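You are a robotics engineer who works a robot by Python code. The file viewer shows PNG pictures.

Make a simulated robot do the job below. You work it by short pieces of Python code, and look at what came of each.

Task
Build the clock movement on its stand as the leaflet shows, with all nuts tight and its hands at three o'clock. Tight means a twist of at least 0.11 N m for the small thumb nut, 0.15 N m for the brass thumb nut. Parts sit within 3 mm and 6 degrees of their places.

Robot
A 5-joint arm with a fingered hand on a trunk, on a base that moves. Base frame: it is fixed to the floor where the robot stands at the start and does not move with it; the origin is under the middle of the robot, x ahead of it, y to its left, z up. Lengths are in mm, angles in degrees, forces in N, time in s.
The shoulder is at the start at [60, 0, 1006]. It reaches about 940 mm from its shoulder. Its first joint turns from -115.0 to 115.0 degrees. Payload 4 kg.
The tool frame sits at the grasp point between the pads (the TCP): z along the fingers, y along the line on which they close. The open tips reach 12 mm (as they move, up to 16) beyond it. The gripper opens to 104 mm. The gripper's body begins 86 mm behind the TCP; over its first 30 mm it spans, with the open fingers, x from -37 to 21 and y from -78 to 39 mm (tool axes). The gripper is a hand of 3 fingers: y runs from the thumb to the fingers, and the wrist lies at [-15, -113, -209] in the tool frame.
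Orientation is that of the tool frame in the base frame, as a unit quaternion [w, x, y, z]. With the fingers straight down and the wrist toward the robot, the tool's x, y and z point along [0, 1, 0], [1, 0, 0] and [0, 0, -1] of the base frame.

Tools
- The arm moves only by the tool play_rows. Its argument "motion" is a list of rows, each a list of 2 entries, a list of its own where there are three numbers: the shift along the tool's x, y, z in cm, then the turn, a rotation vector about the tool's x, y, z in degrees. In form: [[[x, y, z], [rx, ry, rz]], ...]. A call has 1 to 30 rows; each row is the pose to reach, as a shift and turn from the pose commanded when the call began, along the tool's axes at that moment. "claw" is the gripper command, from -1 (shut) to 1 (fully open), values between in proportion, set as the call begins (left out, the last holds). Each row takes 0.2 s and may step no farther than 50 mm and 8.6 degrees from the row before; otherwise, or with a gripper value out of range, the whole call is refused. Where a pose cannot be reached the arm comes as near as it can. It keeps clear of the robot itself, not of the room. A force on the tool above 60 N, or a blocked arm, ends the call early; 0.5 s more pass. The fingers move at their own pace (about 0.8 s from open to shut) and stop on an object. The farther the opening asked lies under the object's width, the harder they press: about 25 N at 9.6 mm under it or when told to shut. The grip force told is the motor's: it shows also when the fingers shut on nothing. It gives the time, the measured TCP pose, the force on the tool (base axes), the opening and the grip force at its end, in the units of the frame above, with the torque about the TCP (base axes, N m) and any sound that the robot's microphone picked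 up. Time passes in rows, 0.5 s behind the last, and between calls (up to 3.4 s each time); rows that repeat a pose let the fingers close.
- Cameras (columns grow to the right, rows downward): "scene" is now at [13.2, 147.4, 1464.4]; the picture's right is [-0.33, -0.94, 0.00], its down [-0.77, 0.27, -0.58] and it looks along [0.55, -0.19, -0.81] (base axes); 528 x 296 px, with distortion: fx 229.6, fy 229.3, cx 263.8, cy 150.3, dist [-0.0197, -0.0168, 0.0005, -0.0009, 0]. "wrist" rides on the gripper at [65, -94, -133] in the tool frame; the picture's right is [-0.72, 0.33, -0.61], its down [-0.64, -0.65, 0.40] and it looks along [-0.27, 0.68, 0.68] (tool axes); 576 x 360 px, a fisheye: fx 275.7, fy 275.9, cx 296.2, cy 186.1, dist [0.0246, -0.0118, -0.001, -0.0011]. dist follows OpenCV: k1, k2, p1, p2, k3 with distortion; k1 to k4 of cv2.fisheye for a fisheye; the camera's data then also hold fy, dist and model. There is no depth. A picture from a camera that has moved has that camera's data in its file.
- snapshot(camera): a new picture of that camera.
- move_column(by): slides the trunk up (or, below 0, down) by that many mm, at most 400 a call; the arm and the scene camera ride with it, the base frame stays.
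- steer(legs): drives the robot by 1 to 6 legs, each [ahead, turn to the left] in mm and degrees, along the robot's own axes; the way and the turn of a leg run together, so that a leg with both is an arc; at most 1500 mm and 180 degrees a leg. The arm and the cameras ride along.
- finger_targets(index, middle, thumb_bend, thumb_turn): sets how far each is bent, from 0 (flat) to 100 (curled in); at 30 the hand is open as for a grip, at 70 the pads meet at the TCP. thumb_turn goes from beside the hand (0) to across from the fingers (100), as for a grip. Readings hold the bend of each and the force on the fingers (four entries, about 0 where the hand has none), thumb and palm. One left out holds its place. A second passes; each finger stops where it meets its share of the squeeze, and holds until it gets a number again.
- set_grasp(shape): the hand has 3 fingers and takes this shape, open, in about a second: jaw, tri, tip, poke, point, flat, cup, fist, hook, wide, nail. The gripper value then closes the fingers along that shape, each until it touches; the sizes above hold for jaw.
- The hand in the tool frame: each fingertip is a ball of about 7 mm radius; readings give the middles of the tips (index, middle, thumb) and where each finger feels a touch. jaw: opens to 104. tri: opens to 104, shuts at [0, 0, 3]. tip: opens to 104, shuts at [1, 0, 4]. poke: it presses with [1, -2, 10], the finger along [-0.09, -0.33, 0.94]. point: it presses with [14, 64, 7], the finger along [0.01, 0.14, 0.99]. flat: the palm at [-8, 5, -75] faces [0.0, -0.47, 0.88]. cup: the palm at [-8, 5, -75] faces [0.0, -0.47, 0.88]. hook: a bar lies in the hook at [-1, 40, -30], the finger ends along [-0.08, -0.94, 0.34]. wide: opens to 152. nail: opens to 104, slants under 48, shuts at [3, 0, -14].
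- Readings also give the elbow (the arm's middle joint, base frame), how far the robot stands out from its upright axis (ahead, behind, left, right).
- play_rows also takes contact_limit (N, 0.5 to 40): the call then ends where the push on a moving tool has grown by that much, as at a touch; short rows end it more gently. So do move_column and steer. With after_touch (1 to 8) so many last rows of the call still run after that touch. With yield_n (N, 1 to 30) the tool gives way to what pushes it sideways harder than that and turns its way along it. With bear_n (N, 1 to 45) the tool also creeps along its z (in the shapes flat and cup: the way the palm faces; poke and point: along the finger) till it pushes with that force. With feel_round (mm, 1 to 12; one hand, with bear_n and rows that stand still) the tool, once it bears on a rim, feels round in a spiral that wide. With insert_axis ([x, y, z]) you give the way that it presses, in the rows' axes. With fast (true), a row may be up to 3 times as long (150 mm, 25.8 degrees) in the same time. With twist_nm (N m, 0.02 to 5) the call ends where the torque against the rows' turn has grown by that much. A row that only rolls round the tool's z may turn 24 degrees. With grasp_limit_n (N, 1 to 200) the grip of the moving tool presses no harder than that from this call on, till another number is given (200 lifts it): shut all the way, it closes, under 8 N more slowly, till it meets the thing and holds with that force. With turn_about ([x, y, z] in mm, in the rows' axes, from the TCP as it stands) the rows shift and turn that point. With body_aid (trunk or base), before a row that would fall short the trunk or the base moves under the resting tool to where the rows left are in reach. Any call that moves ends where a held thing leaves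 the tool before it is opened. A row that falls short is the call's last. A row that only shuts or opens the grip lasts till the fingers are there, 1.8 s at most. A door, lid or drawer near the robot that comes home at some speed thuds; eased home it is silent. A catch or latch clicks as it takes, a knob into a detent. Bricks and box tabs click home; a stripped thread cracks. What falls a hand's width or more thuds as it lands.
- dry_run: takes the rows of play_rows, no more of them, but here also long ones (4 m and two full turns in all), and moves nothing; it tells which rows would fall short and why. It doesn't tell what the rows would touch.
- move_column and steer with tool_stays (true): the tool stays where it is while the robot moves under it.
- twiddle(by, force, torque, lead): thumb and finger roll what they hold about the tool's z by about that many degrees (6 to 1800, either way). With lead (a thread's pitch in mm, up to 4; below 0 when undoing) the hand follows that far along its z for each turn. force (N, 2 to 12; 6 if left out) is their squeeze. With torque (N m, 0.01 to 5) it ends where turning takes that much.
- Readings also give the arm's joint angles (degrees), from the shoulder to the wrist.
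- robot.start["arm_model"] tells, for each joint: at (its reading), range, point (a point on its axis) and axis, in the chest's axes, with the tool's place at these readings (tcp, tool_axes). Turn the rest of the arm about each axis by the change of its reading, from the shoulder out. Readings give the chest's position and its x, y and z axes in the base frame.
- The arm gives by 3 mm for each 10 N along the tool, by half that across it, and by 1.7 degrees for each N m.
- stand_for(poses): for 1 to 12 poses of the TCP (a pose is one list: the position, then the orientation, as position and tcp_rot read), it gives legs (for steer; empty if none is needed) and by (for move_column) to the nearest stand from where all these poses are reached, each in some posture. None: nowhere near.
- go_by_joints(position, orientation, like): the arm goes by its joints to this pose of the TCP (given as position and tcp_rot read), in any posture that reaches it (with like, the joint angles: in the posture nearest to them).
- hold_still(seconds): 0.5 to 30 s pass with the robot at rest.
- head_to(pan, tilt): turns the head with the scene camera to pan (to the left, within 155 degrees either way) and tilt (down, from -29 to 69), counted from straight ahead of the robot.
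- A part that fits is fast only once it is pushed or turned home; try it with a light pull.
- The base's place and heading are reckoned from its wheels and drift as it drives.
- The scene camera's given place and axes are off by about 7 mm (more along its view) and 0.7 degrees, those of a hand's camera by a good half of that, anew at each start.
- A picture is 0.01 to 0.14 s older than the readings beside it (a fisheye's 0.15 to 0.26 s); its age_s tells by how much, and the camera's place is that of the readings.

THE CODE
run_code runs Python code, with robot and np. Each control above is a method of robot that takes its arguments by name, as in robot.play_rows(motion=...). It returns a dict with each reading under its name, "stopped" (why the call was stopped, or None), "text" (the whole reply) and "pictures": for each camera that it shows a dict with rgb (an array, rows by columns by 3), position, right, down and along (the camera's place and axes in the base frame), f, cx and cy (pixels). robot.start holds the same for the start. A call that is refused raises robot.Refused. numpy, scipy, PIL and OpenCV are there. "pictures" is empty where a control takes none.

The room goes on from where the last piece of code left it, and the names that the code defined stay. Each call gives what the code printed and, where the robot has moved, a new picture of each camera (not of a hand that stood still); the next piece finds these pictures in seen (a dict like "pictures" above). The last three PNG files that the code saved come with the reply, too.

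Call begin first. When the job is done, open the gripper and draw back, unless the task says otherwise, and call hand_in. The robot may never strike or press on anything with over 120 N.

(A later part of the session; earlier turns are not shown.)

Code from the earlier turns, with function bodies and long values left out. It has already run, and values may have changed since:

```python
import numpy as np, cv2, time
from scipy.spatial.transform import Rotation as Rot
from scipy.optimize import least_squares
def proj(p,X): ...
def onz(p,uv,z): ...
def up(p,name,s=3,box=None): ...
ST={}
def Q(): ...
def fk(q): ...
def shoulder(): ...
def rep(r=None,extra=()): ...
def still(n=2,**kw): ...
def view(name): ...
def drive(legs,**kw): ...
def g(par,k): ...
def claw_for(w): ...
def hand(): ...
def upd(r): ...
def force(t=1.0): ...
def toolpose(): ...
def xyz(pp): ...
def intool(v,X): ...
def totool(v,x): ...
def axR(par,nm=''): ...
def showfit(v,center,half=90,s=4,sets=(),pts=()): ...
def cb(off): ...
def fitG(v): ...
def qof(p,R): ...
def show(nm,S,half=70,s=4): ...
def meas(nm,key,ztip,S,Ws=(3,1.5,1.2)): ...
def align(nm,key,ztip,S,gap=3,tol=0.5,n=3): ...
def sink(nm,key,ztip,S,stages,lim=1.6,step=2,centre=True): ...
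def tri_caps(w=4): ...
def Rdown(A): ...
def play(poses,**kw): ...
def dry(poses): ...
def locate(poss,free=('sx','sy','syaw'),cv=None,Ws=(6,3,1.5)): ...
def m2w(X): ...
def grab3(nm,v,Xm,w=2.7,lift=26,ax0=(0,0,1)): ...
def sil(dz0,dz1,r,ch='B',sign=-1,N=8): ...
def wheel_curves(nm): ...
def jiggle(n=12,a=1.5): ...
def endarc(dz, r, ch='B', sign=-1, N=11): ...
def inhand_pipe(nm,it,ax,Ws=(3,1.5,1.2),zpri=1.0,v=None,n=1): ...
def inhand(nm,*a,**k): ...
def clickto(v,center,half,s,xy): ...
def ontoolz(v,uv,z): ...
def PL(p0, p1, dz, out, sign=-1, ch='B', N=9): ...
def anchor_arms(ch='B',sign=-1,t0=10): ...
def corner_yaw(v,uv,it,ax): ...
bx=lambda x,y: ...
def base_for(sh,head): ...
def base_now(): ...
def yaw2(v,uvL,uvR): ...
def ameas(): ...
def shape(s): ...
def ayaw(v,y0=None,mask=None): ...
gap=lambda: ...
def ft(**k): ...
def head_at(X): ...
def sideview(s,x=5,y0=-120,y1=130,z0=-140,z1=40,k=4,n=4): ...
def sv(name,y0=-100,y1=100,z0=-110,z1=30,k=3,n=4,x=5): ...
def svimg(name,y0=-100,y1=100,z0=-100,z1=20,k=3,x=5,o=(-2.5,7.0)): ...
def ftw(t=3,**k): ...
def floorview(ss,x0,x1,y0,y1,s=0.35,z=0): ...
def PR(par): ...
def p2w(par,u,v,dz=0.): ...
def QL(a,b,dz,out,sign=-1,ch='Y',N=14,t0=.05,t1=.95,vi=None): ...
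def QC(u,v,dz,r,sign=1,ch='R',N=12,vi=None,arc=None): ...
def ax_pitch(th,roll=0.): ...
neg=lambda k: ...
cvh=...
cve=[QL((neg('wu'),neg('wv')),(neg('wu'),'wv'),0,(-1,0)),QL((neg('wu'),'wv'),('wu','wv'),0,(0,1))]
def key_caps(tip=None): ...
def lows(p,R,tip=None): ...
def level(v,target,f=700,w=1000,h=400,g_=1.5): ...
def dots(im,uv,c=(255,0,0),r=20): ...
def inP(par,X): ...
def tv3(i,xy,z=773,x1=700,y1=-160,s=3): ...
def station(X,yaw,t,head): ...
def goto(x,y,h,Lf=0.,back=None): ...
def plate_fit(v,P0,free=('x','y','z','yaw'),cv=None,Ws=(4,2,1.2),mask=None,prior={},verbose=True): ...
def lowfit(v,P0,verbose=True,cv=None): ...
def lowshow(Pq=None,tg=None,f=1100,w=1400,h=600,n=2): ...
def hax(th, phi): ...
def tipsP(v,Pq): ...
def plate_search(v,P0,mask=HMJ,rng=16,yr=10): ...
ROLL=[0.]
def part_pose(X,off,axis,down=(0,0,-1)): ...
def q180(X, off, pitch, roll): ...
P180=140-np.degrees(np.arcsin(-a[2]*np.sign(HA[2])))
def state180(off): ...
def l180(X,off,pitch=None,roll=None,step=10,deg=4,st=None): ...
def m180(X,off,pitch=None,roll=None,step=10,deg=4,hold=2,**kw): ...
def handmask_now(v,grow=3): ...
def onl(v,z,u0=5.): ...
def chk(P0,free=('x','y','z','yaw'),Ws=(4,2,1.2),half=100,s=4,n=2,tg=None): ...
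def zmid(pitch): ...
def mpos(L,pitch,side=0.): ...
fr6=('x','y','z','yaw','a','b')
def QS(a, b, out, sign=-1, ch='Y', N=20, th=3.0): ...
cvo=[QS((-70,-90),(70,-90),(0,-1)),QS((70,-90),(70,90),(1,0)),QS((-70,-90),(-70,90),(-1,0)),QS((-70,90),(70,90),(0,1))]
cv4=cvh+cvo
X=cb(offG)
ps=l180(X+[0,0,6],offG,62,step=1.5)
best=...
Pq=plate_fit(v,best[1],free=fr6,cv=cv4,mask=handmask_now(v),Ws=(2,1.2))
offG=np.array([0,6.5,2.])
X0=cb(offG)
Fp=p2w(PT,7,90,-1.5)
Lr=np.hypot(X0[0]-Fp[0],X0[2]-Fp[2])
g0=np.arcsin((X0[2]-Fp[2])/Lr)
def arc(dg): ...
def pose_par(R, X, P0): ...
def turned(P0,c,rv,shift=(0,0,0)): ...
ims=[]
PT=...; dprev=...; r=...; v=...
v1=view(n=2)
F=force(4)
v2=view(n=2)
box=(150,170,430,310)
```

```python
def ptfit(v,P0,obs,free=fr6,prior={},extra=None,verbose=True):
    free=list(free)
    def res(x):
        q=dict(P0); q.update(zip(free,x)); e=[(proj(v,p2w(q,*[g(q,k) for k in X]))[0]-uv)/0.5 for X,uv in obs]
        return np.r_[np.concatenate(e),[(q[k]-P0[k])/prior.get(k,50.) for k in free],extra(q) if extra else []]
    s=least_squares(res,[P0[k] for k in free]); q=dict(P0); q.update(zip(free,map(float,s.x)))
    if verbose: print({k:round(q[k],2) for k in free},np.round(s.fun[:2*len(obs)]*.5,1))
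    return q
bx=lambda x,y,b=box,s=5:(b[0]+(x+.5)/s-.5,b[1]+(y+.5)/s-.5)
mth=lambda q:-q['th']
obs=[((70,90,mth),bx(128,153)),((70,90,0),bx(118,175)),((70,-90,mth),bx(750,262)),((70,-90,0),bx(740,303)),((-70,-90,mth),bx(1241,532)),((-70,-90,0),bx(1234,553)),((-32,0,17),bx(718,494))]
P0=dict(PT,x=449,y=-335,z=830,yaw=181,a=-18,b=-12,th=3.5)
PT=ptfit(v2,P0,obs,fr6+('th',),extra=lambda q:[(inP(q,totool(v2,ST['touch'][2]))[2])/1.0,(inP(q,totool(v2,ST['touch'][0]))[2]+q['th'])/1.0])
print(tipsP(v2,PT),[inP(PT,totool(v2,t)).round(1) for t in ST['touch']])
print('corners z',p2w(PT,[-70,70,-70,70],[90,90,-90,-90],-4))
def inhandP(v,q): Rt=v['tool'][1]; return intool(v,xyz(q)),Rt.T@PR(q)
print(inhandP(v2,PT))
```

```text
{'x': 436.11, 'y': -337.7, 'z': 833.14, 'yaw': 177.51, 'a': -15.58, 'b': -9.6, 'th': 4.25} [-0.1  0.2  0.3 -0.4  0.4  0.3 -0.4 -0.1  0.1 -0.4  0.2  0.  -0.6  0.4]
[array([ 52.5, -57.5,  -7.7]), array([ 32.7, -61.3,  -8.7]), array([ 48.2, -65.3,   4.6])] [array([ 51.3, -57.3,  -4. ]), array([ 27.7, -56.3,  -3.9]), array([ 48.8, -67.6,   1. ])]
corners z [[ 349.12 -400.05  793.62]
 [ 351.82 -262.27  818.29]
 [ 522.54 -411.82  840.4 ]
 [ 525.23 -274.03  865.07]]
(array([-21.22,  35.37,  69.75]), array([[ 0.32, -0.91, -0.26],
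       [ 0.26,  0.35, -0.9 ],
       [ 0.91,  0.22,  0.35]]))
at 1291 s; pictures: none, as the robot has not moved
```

```python
cI,RI=inhandP(v2,PT); dn=-RI[:,2]
ROLL[0]=-160
X=cb(offG)
p,R=part_pose([525,-290,890],offG,dn); qq=qof(p,R); print(qq,R@RI[:,0])
r=m180(X+[3,0,22],offG,step=5,hold=0)
r=m180([525,-290,890],offG,qq[1]+qq[2]+qq[3]-P180,qq[4],step=5,deg=3,hold=1); hand(); print(r['stopped'])
v3=view(n=1)
if ST['grip_force']>15:
    drive([[-400,0]]); hand(); print(ST['ft_force'])
v4=view(n=1)
save(np.vstack([gain(up(v,None,2),1.3) for v in (v3,v4)]))
```

```text
[   0.26   42.62  124.87  -62.49 -164.53] [-1.    0.07  0.  ]
  w 7.0 gf 25.4 ff [15.4, 17.2, 0.0, 0.0, 24.7, 0.1] tips [[9.9, 9.3, 3.0], [-8.9, 17.0, 4.1], [0.3, -2.7, 1.3]] touch [[9.0, 5.5, 4.0], [-12.7, 14.1, 11.2], [1.5, 1.2, -2.0]]
None
base [1533.4, 55.7, -159.8] shoulder [1474.47   34.09 1041.45]
  w 7.0 gf 25.3 ff [15.9, 16.9, 0.1, 0.1, 24.7, 0.0] tips [[9.9, 9.3, 3.0], [-9.0, 17.2, 4.8], [0.6, -2.9, 0.7]] touch [[8.7, 5.9, 3.9], [-12.7, 14.8, 10.9], [1.9, 0.3, -2.2]]
[0.6, 0.3, -8.4]
at 1298 s; pictures: scene, wrist, a.png
```

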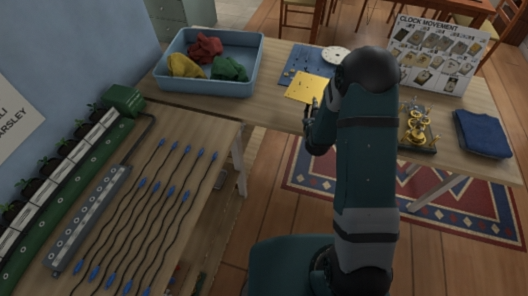

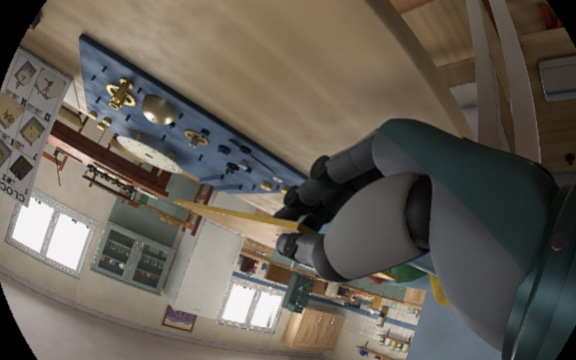

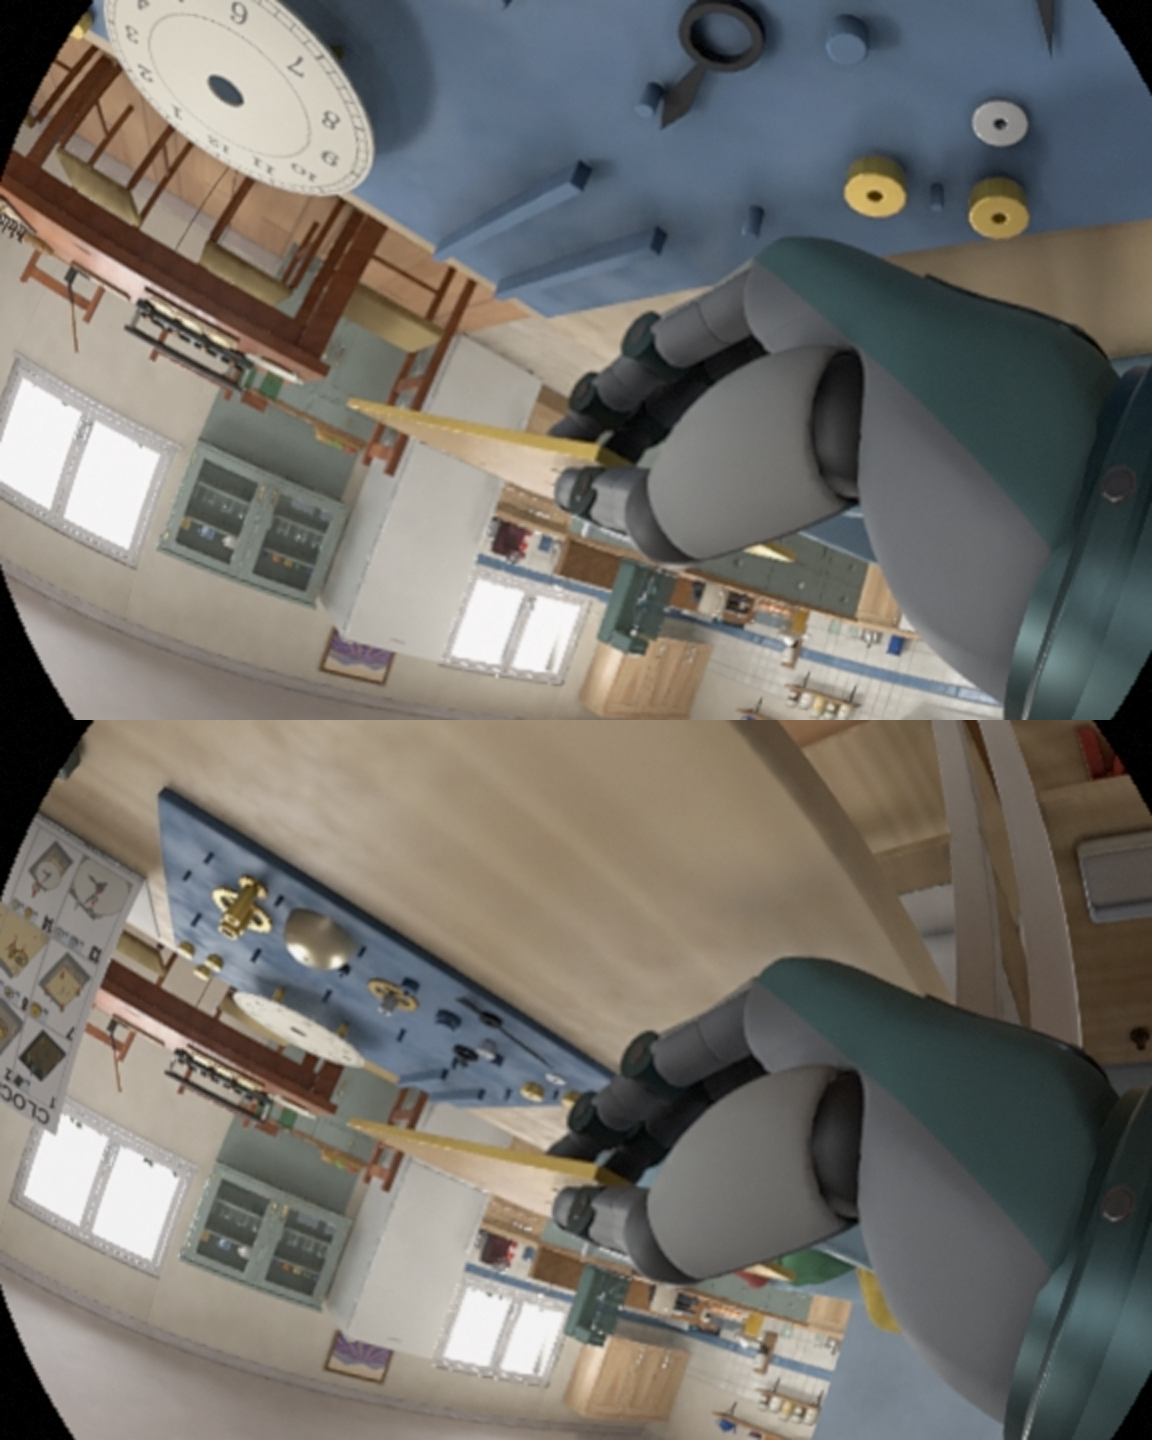

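```python
E=onz(v4,[[371,1.5],[411,52],[436,92]],762); print(E)
print(onz(v4,[[81,43],[80.5,34]],762))
def plate_now(cI,RI,v=None):
    p,R=toolpose() if v is None else v['tool']; return pose_par(R@RI,p+R@cI,PT)
Pn=plate_now(cI,RI); print({k:round(Pn[k],1) for k in fr6}); print(p2w(Pn,[-70,70,-70,70],[90,90,-90,-90],-4)); print(Q(),shoulder(),cb(offG))
save(showfit(v4,totool(v4,[0,0,10]),150,4,[(Pn,cvo,(255,0,0))]))
```

```text
[[ 957.69 -103.46  762.  ]
 [ 960.76 -148.64  762.  ]
 [ 962.08 -190.73  762.  ]]
[[651.23  81.65 762.  ]
 [675.43  83.11 762.  ]]
{'x': np.float64(833.4), 'y': np.float64(-196.0), 'z': np.float64(894.8), 'yaw': np.float64(176.6), 'a': np.float64(0.1), 'b': np.float64(0.2)}
[[ 739.37 -260.56  891.09]
 [ 747.71 -120.81  890.56]
 [ 919.05 -271.28  890.95]
 [ 927.39 -131.53  890.42]]
[   0.1   43.2  125.   -63.2 -164.4] [1474.47   34.09 1041.45] [ 898.21 -155.31  891.17]
at 1298 s; pictures: a.png
```

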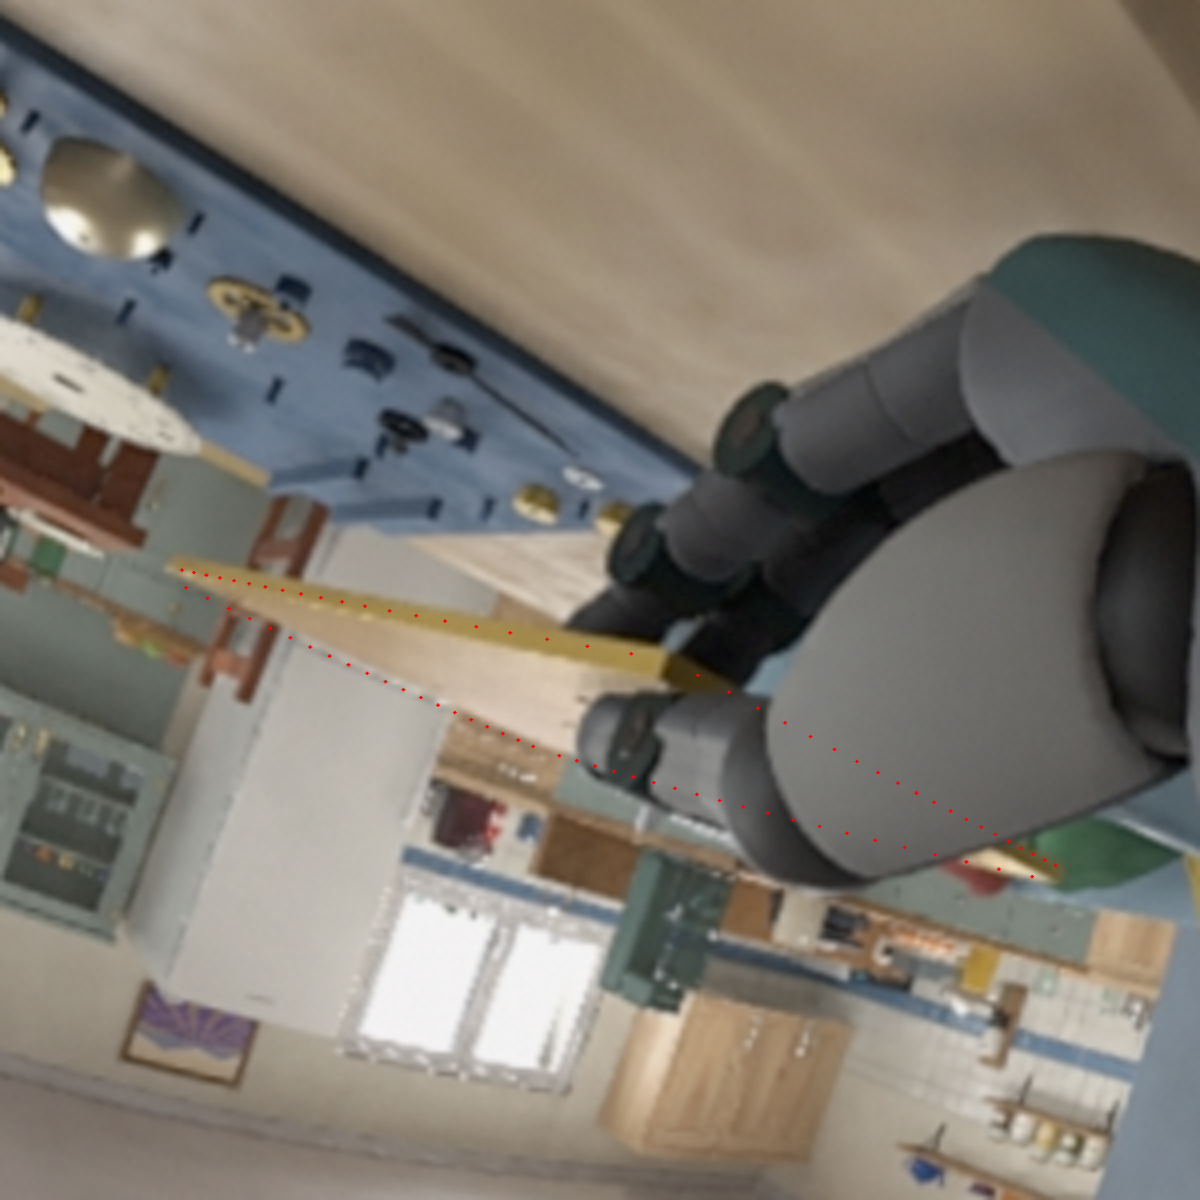

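```python
drive([[-95,0]]); print(cb(offG))
st=state180(offG); print(st)
r=m180([986,-125,800],offG,16.6,-164.5,step=10,hold=2,contact_limit=4); hand(); rep()
v5=view(n=2)
Pn=plate_now(cI,RI,v5); print({k:round(float(Pn[k]),1) for k in fr6})
im=gain(up(v5,None,2),1.3).copy()
dots(im,(proj(v5,np.c_[957.7-0.05*(np.linspace(-300,0,30)+103),np.linspace(-300,0,30),np.full(30,762)])+.5)*2-.5)
for c in cvo: dots(im,(proj(v5,c[0](Pn,v5)[0])+.5)*2-.5,(0,255,0),14)
save(im)
```

```text
base [1622.1, 92.1, -159.4] shoulder [1565.07   66.09 1042.25]
[ 986.42 -122.71  890.16]
(array([ 986.42, -122.71,  890.16]), np.float64(15.02310823622365), np.float64(-164.29636006136369))
  w 7.2 gf 25.7 ff [18.8, 14.8, 0.0, 0.1, 25.8, 0.0] tips [[7.6, 11.0, 3.9], [-7.3, 16.1, 4.4], [1.4, -2.0, 0.8]] touch [[7.6, 6.6, 5.2], [-10.9, 14.9, 11.5], [2.7, 1.2, -1.0]]
pos [ 989.1 -120.5  805.5] z [-0.93 -0.18  0.32] yawY -128.7 F [0.7, -0.1, -7.9] M [0.35, -0.51, -0.01] w 7.2 gf 25.7 stop: None
{'x': 921.0, 'y': -164.8, 'z': 801.1, 'yaw': 176.7, 'a': -1.6, 'b': -0.7}
at 1304 s; pictures: scene, wrist, a.png
```

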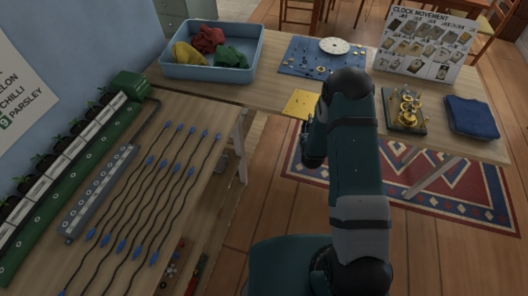

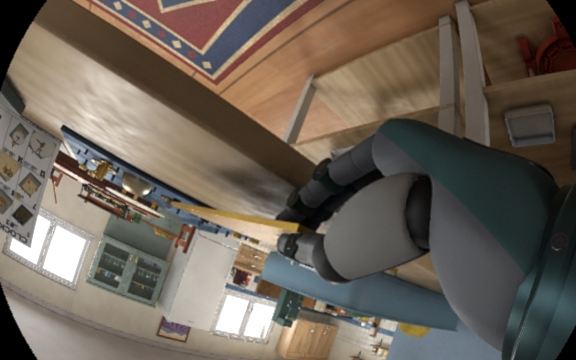

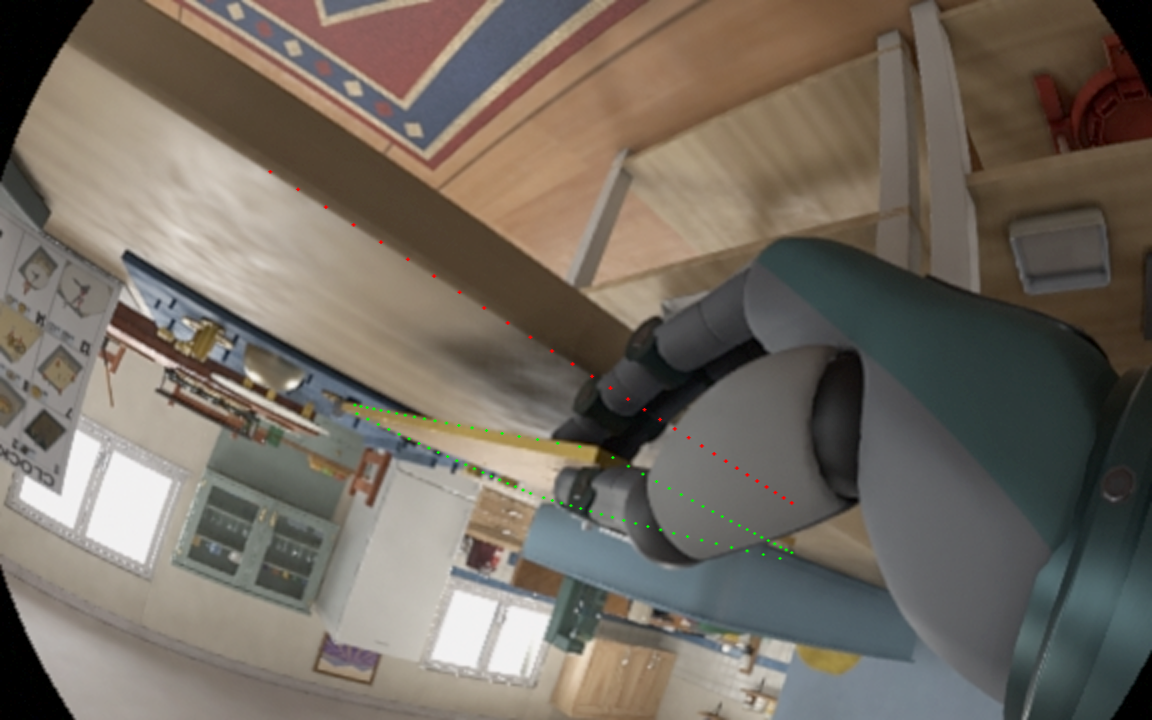

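```python
r=m180([981,-127,775],offG,15.0,-164.5,step=5,hold=1,contact_limit=4); print(r['stopped'],ST['ft_force'])
for k in range(12):
    r=m180(cb(offG)+[0,0,-1.5],offG,step=1.5,hold=2); F=np.array(ST.get('mean force',ST['ft_force'])); print(cb(offG)[2].round(1),F,ST['moment'],ST['finger forces'])
    if F[2]>-2.5: break
v6=view(n=1); save(gain(up(v6,None,2),1.3))
```

```text
None [0.0, -0.3, -7.3]
773.5 [ 0.03 -0.3  -8.02] [0.33, -0.55, 0.01] [15.4, 17.0, 0.1, 0.0, 24.5, 0.0]
772.0 [-0.25  0.43 -7.84] [0.35, -0.53, 0.0] [15.9, 16.6, 0.0, 0.1, 24.6, 0.1]
770.5 [-0.18  0.12 -7.69] [0.33, -0.57, -0.01] [16.1, 16.5, 0.1, 0.0, 24.7, 0.1]
769.0 [-0.46  0.07 -8.27] [0.34, -0.54, -0.01] [15.9, 16.6, 0.0, 0.0, 24.6, 0.0]
767.5 [ 0.4  -0.27 -8.04] [0.35, -0.58, 0.0] [16.2, 16.1, 0.0, 0.1, 24.5, 0.1]
766.0 [-0.4  -0.25 -8.05] [0.35, -0.55, -0.02] [16.2, 16.5, 0.0, 0.1, 24.8, 0.1]
764.5 [ 0.05  0.01 -7.9 ] [0.32, -0.59, -0.02] [16.9, 15.4, 0.0, 0.1, 24.6, 0.0]
763.0 [ 0.09 -0.12 -7.3 ] [0.27, -0.52, 0.01] [17.1, 14.6, 0.0, 0.0, 24.3, 0.1]
761.5 [-0.33 -0.07 -7.43] [0.36, -0.51, -0.01] [16.0, 16.4, 0.0, 0.0, 24.6, 0.0]
760.0 [-0.19 -0.67 -7.78] [0.37, -0.51, -0.02] [15.4, 16.7, 0.0, 0.0, 24.5, 0.1]
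758.5 [ 0.1  -0.06 -7.28] [0.38, -0.44, -0.01] [14.6, 16.7, 0.1, 0.1, 24.0, 0.0]
757.0 [-0.1  -0.22 -3.14] [0.22, -0.36, 0.0] [12.3, 13.9, 0.0, 0.1, 23.5, 0.0]
at 1315 s; pictures: scene, wrist, a.png
```

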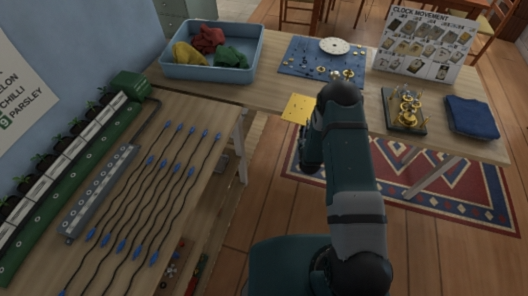

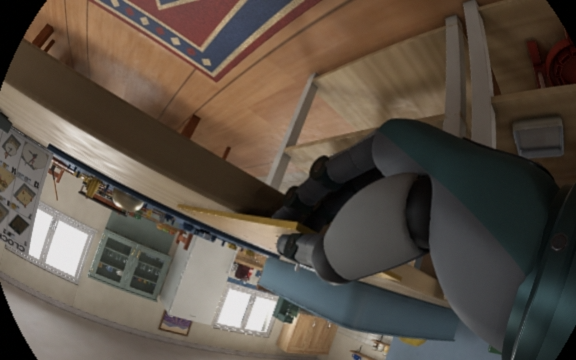

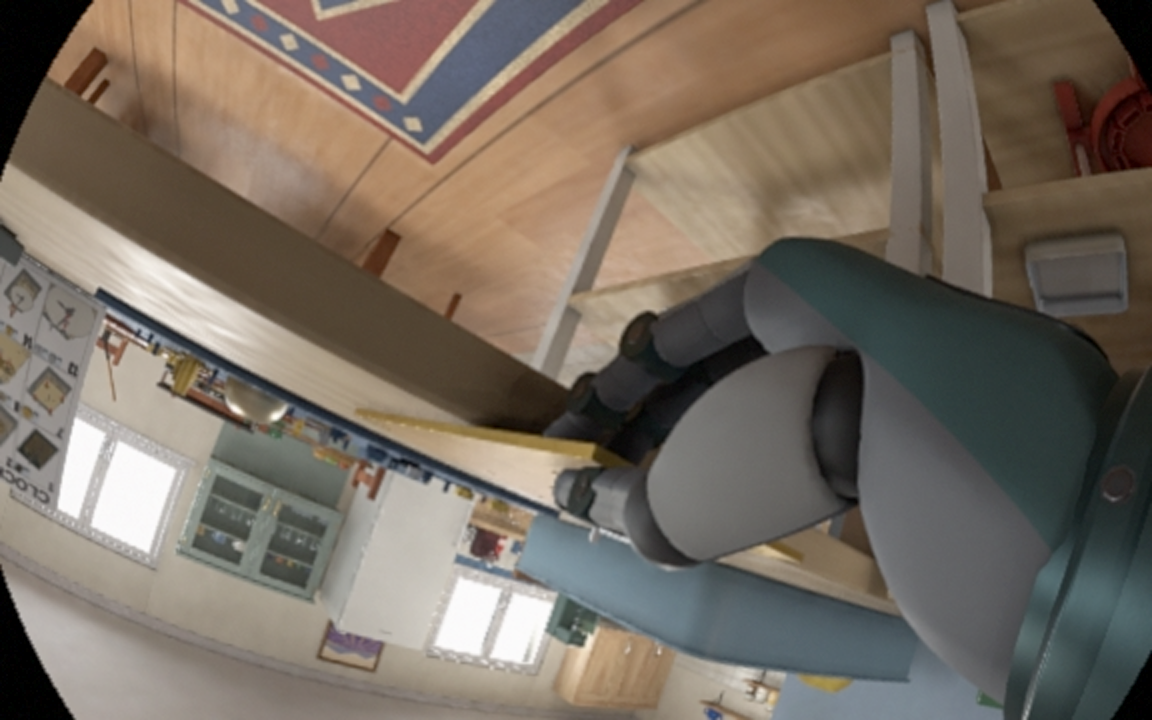

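```python
r=still(6,claw=claw_for(26)); hand(); rep()
Pn=plate_now(cI,RI); Pn.update(a=0,b=0,z=765.5); print({k:round(float(Pn[k]),1) for k in fr6})
offG=np.array([0,0,3.7])
r=m180(cb(offG)+[45,15,0],offG,step=8,hold=0)
r=m180([1020,-135,800],offG,60,-168,step=10,hold=3)
va=view(n=3)
src='''
def mkcv4(): return cvh+[QS((-70,-90),(70,-90),(0,-1),th=4.),QS((70,-90),(70,90),(1,0),th=4.),QS((-70,-90),(-70,90),(-1,0),th=4.),QS((-70,90),(70,90),(0,1),th=4.)]
'''
exec(src); cv4=mkcv4(); cvo=cv4[8:]
P1=plate_fit(va,plate_search(va,Pn,rng=9,yr=4),cv=cv4,mask=handmask_now(va),Ws=(4,2,1.2))
save(showfit(va,xyz(P1),150,3,[(P1,cv4,(255,0,0))]))
```

```text
w 25.1 gf 0.0 ff [0.0, 0.1, 0.0, 0.1, 0.1, 0.0] tips [[8.7, 19.2, 3.9], [-9.2, 20.1, 3.7], [1.1, -20.3, 3.0]] touch None
pos [ 984.4 -124.7  765.2] z [-0.92 -0.17  0.35] yawY -130.4 F [-0.2, 0.7, -0.3] M [-0.03, -0.01, 0.01] w 25.1 gf 0.0 stop: None
{'x': 916.2, 'y': -168.1, 'z': 765.5, 'yaw': 176.8, 'a': 0.0, 'b': 0.0}
score 360.0
x=916.62±0.20 y=-170.44±0.14 z=763.38±0.18 yaw=178.74±0.08 | n 131 med 0.17
at 1323 s; pictures: scene, wrist, a.png
```

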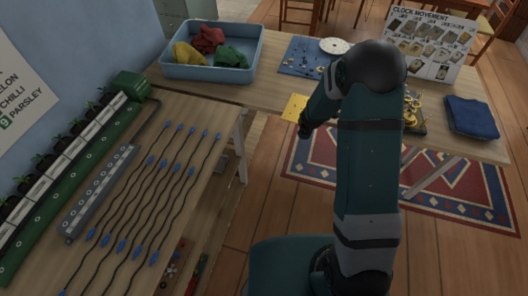

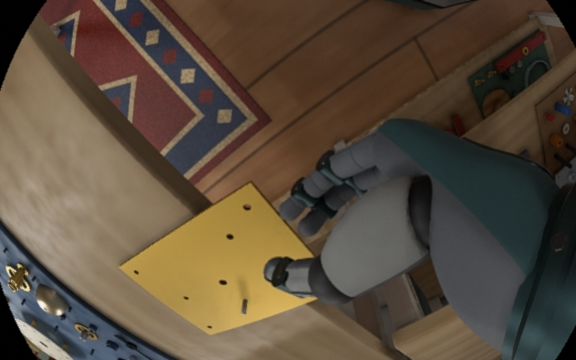

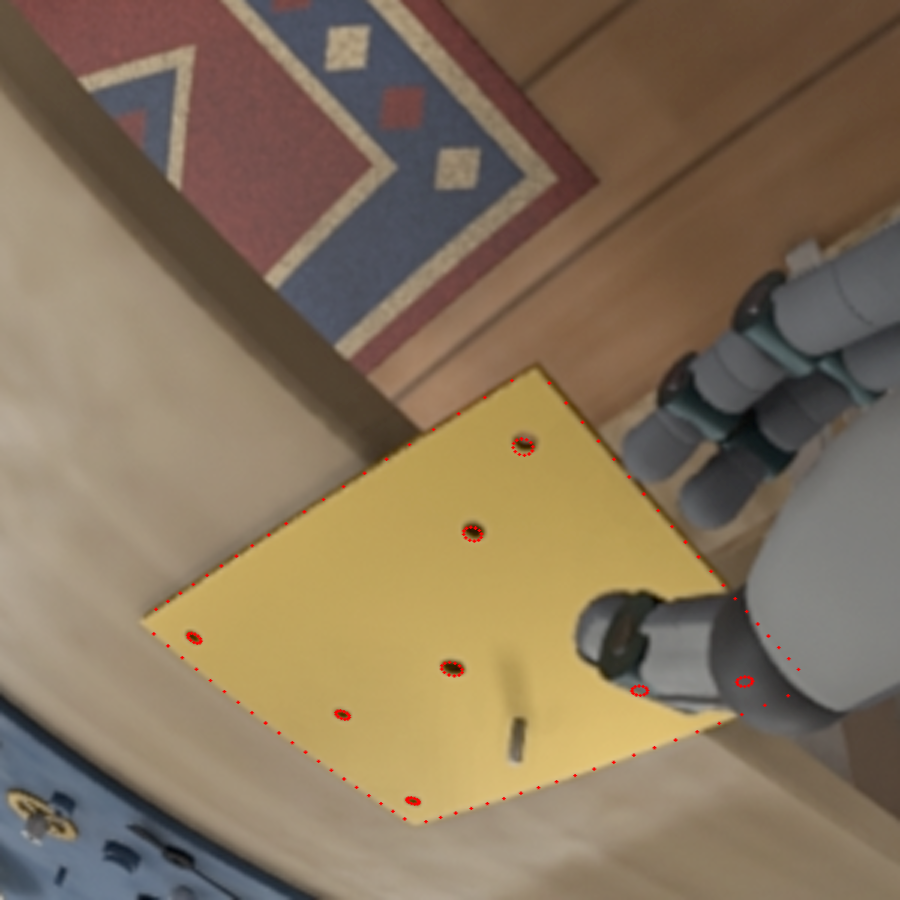

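```python
PT=plate_fit(va,P1,cv=cvh+cve,mask=handmask_now(va),Ws=(3,2,1.2)); PT.update(a=0,b=0,th=4)
E=onz(va,[clickto(va,xyz(P1),150,3,p) for p in((365,465),(200,305),(715,740))],PT['z']-4); print('table edge in plate frame',[inP(PT,e).round(1) for e in E])
offG=np.array([0,0.5,3.7])
def gpos(L,u=15,dz=-2.):
    X=p2w(PT,u,-58,dz); q=q180(X,offG,15,-166); R=fk(q)[1]; d=R@np.array([0,.37,.93]); d[2]=0; d/=np.linalg.norm(d); return X+d*L
q=q180(gpos(0),offG,15,-166); p,R=fk(q); print(q)
for nm,t in (('idx',(9,7,3.7)),('mid',(-9,11,3.7)),('iDIP',(9,15,-11)),('iPIP',(9,23,-35)),('mDIP',(-9,24,-5)),('mPIP',(-9,37,-28)),('MCP',(0,28,-76)),('th',(0,-9,3))): print(nm,inP(PT,p+R@np.array(t)).round(1))
r=m180(gpos(-60)+[0,0,30],offG,30,-166,step=10,hold=0)
r=m180(gpos(-50),offG,15,-166,step=6,hold=0)
r=m180(gpos(-10),offG,step=4,hold=2,contact_limit=2.5); hand(); rep()
v=view(n=2); im=gain(up(v,None,4,(140,130,440,330)),1.4).copy()
for c in cvo: dots(im,(proj(v,c[0](PT,v)[0])-[140,130]+.5)*4-.5,(255,0,0),16)
save(im); print(tipsP(v,PT))
```

```text
x=918.94±0.26 y=-168.91±0.18 z=764.86±0.22 yaw=178.78±0.09 | n 98 med 0.11
table edge in plate frame [array([ 70.7, -31.6,  -4. ]), array([130.5, -27.6,  -4. ]), array([-83. , -46.2,  -4. ])]
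[  -2.46   66.22  109.5   -70.74 -166.  ]
idx [ 21.  -53.2 -10. ]
mid [  3.3 -58.2  -9.4]
iDIP [ 22.  -64.3 -22.5]
iPIP [ 25.2 -83.8 -38.3]
mDIP [  1.1 -62.6 -24.3]
mPIP [  2.4 -79.8 -44.2]
MCP [  25.3 -122.5  -55.4]
th [ 18.3 -61.2   6.3]
  w 25.1 gf 0.0 ff [0.0, 0.0, 0.0, 0.0, 0.0, 0.0] tips [[8.7, 19.2, 3.9], [-9.2, 20.1, 3.7], [1.1, -20.3, 3.0]] touch None
pos [ 990.7 -148.   762.6] z [-0.91 -0.22  0.35] yawY -130.4 F [0.7, -0.3, -0.7] M [-0.01, 0.01, -0.03] w 25.1 gf 0.0 stop: None
[array([ 21.6, -59.5, -20.6]), array([  5.1, -65.4, -17.3]), array([ 28. , -73.4,  16.6])]
at 1330 s; pictures: scene, wrist, a.png
```

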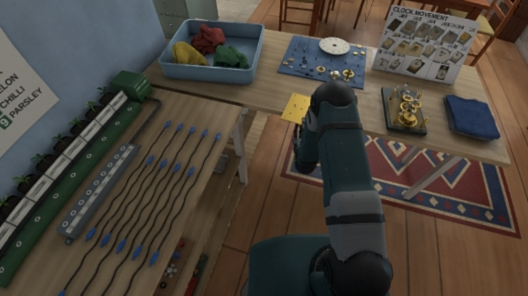

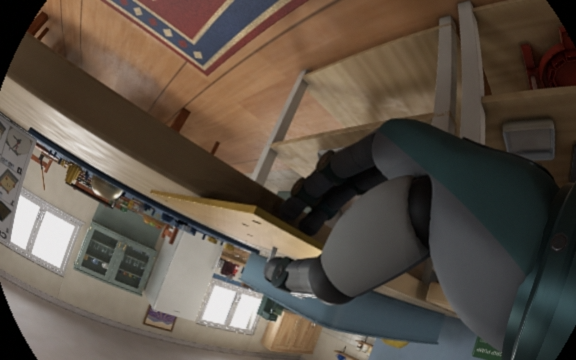

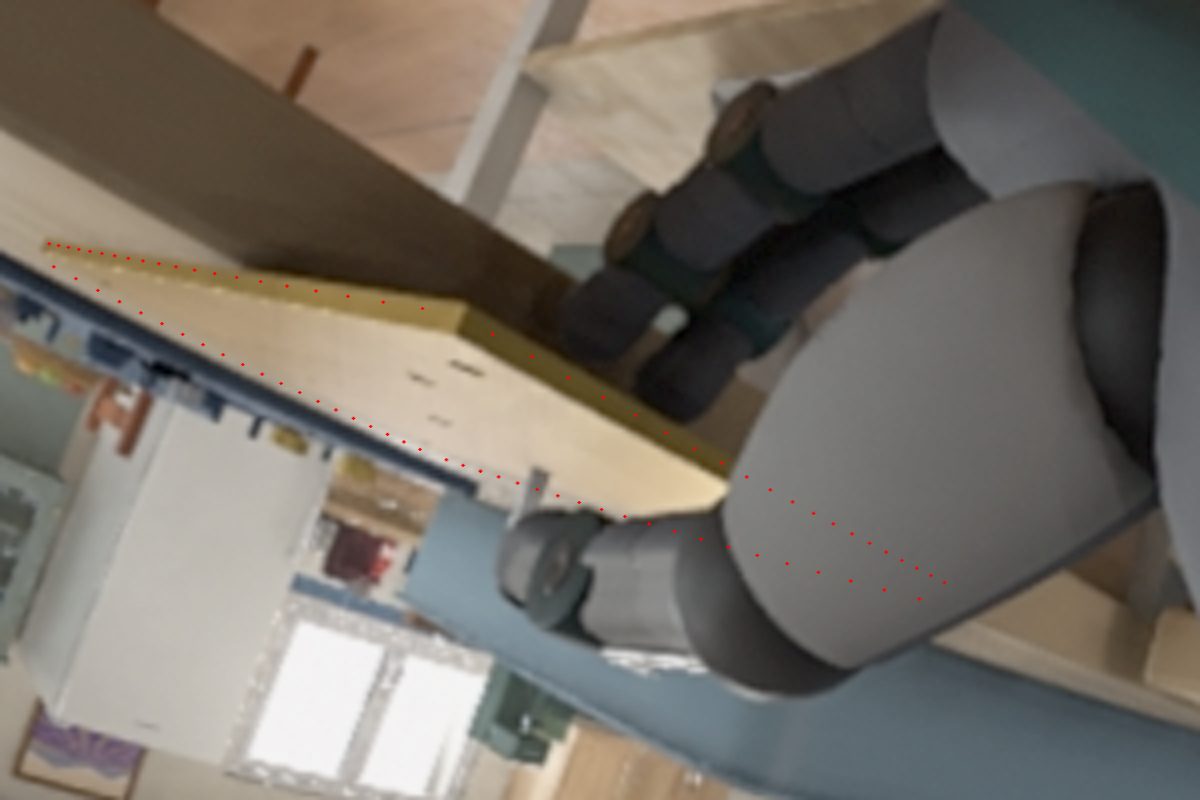

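```python
r=m180(gpos(-0.5,21,-3),offG,step=3,hold=1,contact_limit=2.5); hand()
r=still(4,claw=claw_for(9)); hand(); rep()
r=still(7,claw=-1,grasp_limit_n=200); hand(); print(force(1))
r=m180(cb(offG)+[0,0,25],offG,step=2.5,hold=2); hand(); print(force(1.5),ST['moment'])
v=view(n=3); box=(140,160,440,320); save(gain(up(v,None,5,box),1.4))
```

```text
w 25.1 gf 0.1 ff [0.0, 0.0, 0.0, 0.1, 0.1, 0.1] tips [[8.7, 19.2, 3.9], [-9.2, 20.1, 3.7], [1.1, -20.3, 3.0]] touch None
  w 9.5 gf 0.0 ff [0.1, 0.8, 0.1, 0.0, 0.0, 0.0] tips [[8.7, 11.6, 4.1], [-8.8, 11.7, 4.5], [0.6, -11.7, 3.0]] touch [None, [-10.0, 5.9, 6.0], None]
pos [ 980.  -146.1  760.5] z [-0.91 -0.22  0.36] yawY -131.1 F [0.5, -0.5, -0.8] M [0.01, -0.02, -0.02] w 9.5 gf 0.0 stop: None
  w 5.6 gf 24.4 ff [9.2, 15.8, 0.0, 0.1, 23.0, 0.1] tips [[6.2, 4.9, 3.2], [-10.7, 10.5, 4.0], [-1.7, -6.7, 1.0]] touch [[4.7, 1.4, 5.3], [-14.6, 9.9, 10.3], [-1.5, -2.8, -1.6]]
[-0.03  0.9  -0.11]
  w 4.3 gf 24.9 ff [19.5, 11.5, 0.1, 0.1, 23.0, 0.1] tips [[10.7, 7.0, 3.9], [-9.5, 9.7, 3.2], [1.1, -6.9, 2.4]] touch [[9.8, 3.6, 4.3], [-11.8, 7.4, 8.9], [1.5, -2.2, -0.6]]
[-0.14  0.04 -7.94] [0.2, -0.52, -0.01]
at 1341 s; pictures: scene, wrist, a.png
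```

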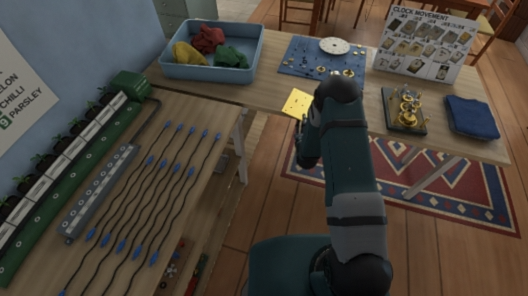

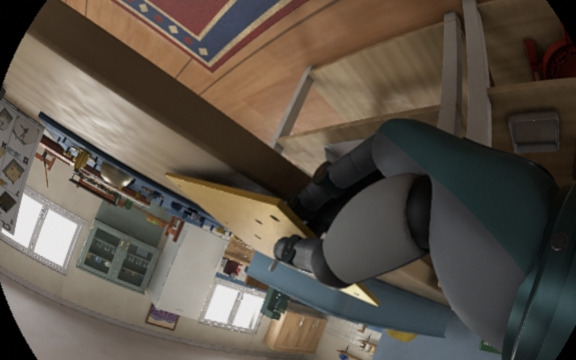

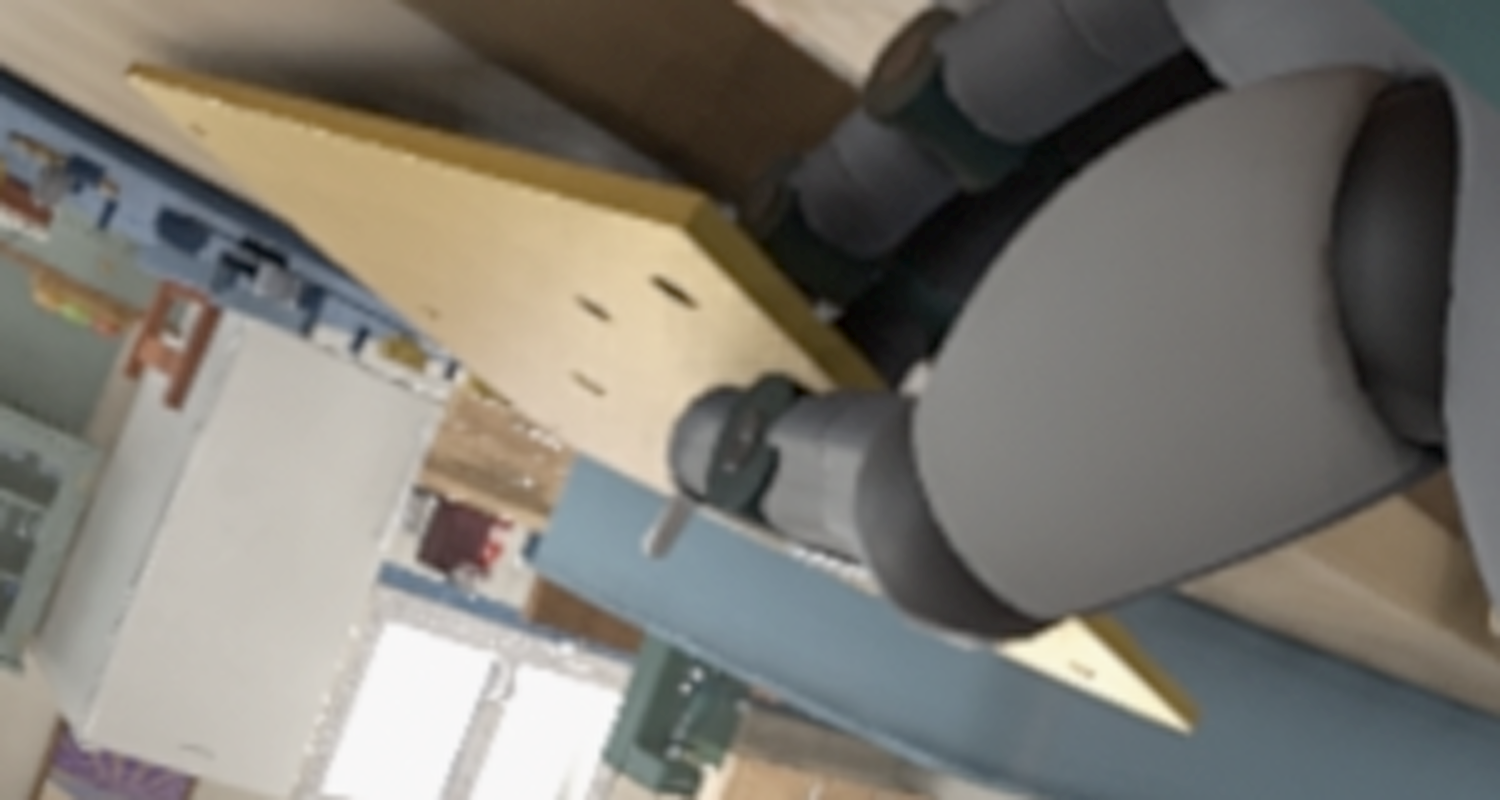

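```python
bx=lambda x,y,b=box,s=5:(b[0]+(x+.5)/s-.5,b[1]+(y+.5)/s-.5)
obs=[((70,90,-4),bx(140,62)),((70,90,0),bx(126,80)),((70,-90,-4),bx(704,194)),((70,-90,0),bx(686,231)),((-70,-90,-4),bx(1203,712)),((-70,-90,0),bx(1190,736)),((-32,0,17),bx(651,553)),
     ((55,-75,0),bx(674,291)),((40,-45,0),bx(593,309)),((0,0,0),bx(588,382)),((55,75,0),bx(197,128)),((0,55,0),bx(431,313)),((-55,-75,0),bx(1082,669))]
Ph=ptfit(v,dict(PT,z=790,b=10,a=0),obs)
print(tipsP(v,Ph)); cI,RI=inhandP(v,Ph); print(cI,RI)
def level_q(X,off,dn):
    s=least_squares(lambda q:(lambda p,R: np.r_[p+R@off-X,300*(R@dn-[0,0,-1])])(*fk(q)),Q()); return s.x
print(level_q(cb(offG),offG,-RI[:,2]))
upd(robot.hold_still(seconds=4)); hand(); v2=view(n=2); save(np.vstack([gain(up(x,None,4,box),1.4) for x in (v,v2)]))
```

```text
{'x': 918.15, 'y': -169.11, 'z': 786.64, 'yaw': 178.01, 'a': -4.48, 'b': 11.34} [-0.6 -0.5 -0.3 -1.   0.4 -0.1 -0.9 -0.2 -0.2 -0.3  0.1 -0.8 -0.7  0.1  0.1  0.1  0.8  0.3  0.2  0.7  0.7  0.6  0.6  0.4  0.1  0.5]
[array([ 27.7, -53.4,  -6.3]), array([ 12.5, -59.7,  -9.3]), array([ 24. , -62.3,   5.9])]
[-0.31 23.84 61.89] [[ 0.35 -0.93 -0.02]
 [ 0.35  0.15 -0.93]
 [ 0.87  0.32  0.38]]
[  -1.33   62.76  112.55  -70.63 -178.72]
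  w 4.7 gf 25.2 ff [20.7, 11.6, 0.0, 0.0, 24.3, 0.0] tips [[11.2, 6.0, 2.7], [-10.1, 9.8, 2.9], [-0.1, -6.9, 2.4]] touch [[11.2, 3.6, 4.6], [-13.0, 6.0, 8.0], [0.8, -3.0, -0.6]]
at 1345 s; pictures: scene, wrist, a.png
```

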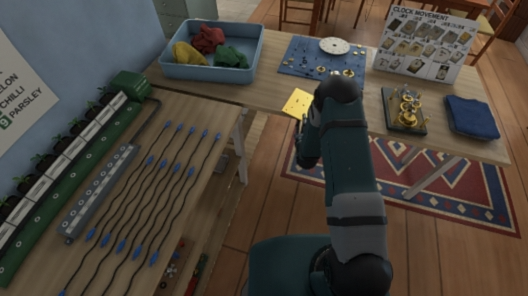

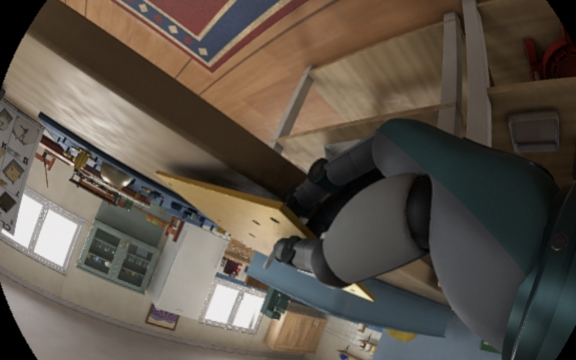

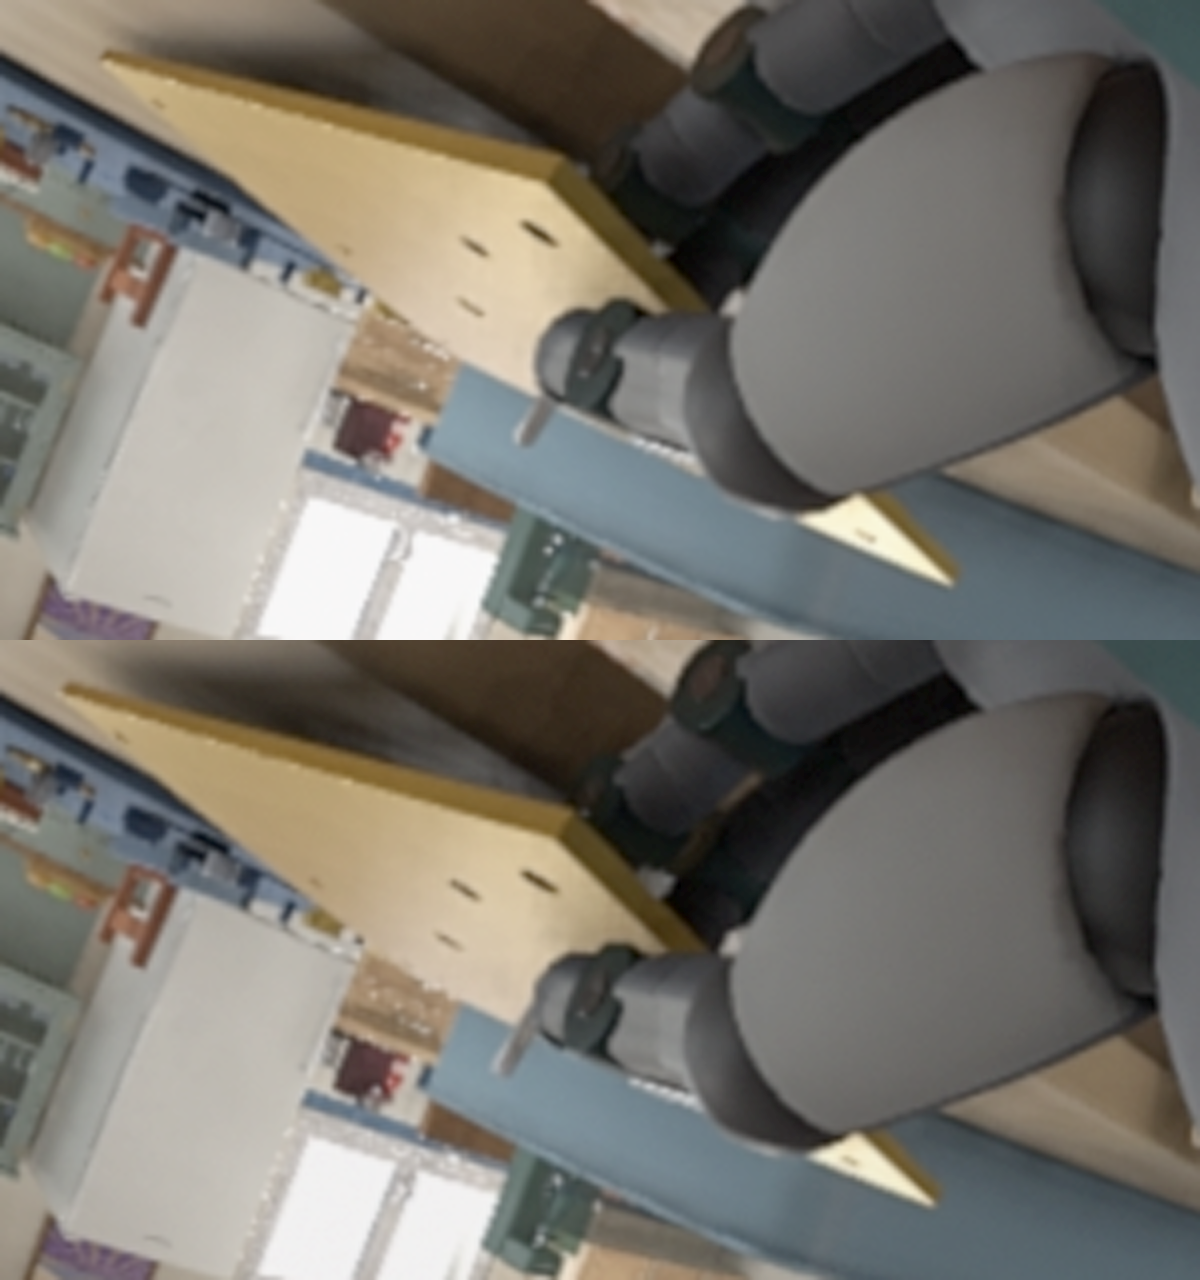

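```python
r=m180(cb(offG)+[0,0,-22],offG,step=2.5,hold=1); print(ST['ft_force'])
for k in range(5):
    r=m180(cb(offG)+[0,0,-1.5],offG,step=1.5,hold=2); F=np.array(ST.get('mean force',ST['ft_force'])); print(cb(offG)[2].round(1),F,ST['finger forces'])
    if F[2]>-2.5: break
r=still(6,claw=claw_for(26)); hand()
r=m180(cb(offG)+[45,15,0],offG,step=8,hold=0)
r=m180([1020,-135,800],offG,60,-168,step=10,hold=3)
va=view(n=3)
PT=plate_fit(va,plate_search(va,dict(PT,yaw=173),rng=12,yr=8),cv=cvh+cve,mask=handmask_now(va),Ws=(3,2,1.2))
save(showfit(va,xyz(PT),150,3,[(PT,cv4,(255,0,0))]))
```

```text
[0.2, 0.2, -5.2]
763.4 [-0.57 -0.49 -5.37] [14.1, 15.4, 0.0, 0.0, 24.3, 0.1]
761.9 [-0.6  -0.41 -5.03] [13.5, 16.1, 0.0, 0.0, 24.8, 0.0]
760.4 [-0.31 -0.85 -4.58] [12.3, 16.8, 0.1, 0.0, 25.1, 0.1]
758.9 [ 0.58 -1.06 -2.9 ] [11.9, 16.1, 0.0, 0.0, 25.2, 0.0]
757.4 [ 0.5  -1.8  -1.02] [11.6, 14.2, 0.1, 0.0, 24.7, 0.0]
  w 27.9 gf 0.1 ff [0.0, 0.0, 0.0, 0.0, 0.0, 0.1] tips [[8.2, 19.9, 3.7], [-8.9, 20.5, 3.4], [0.1, -21.0, 3.4]] touch None
score 360.0
x=917.55±0.26 y=-163.92±0.18 z=764.26±0.22 yaw=174.00±0.08 | n 97 med 0.10
at 1358 s; pictures: scene, wrist, a.png
```

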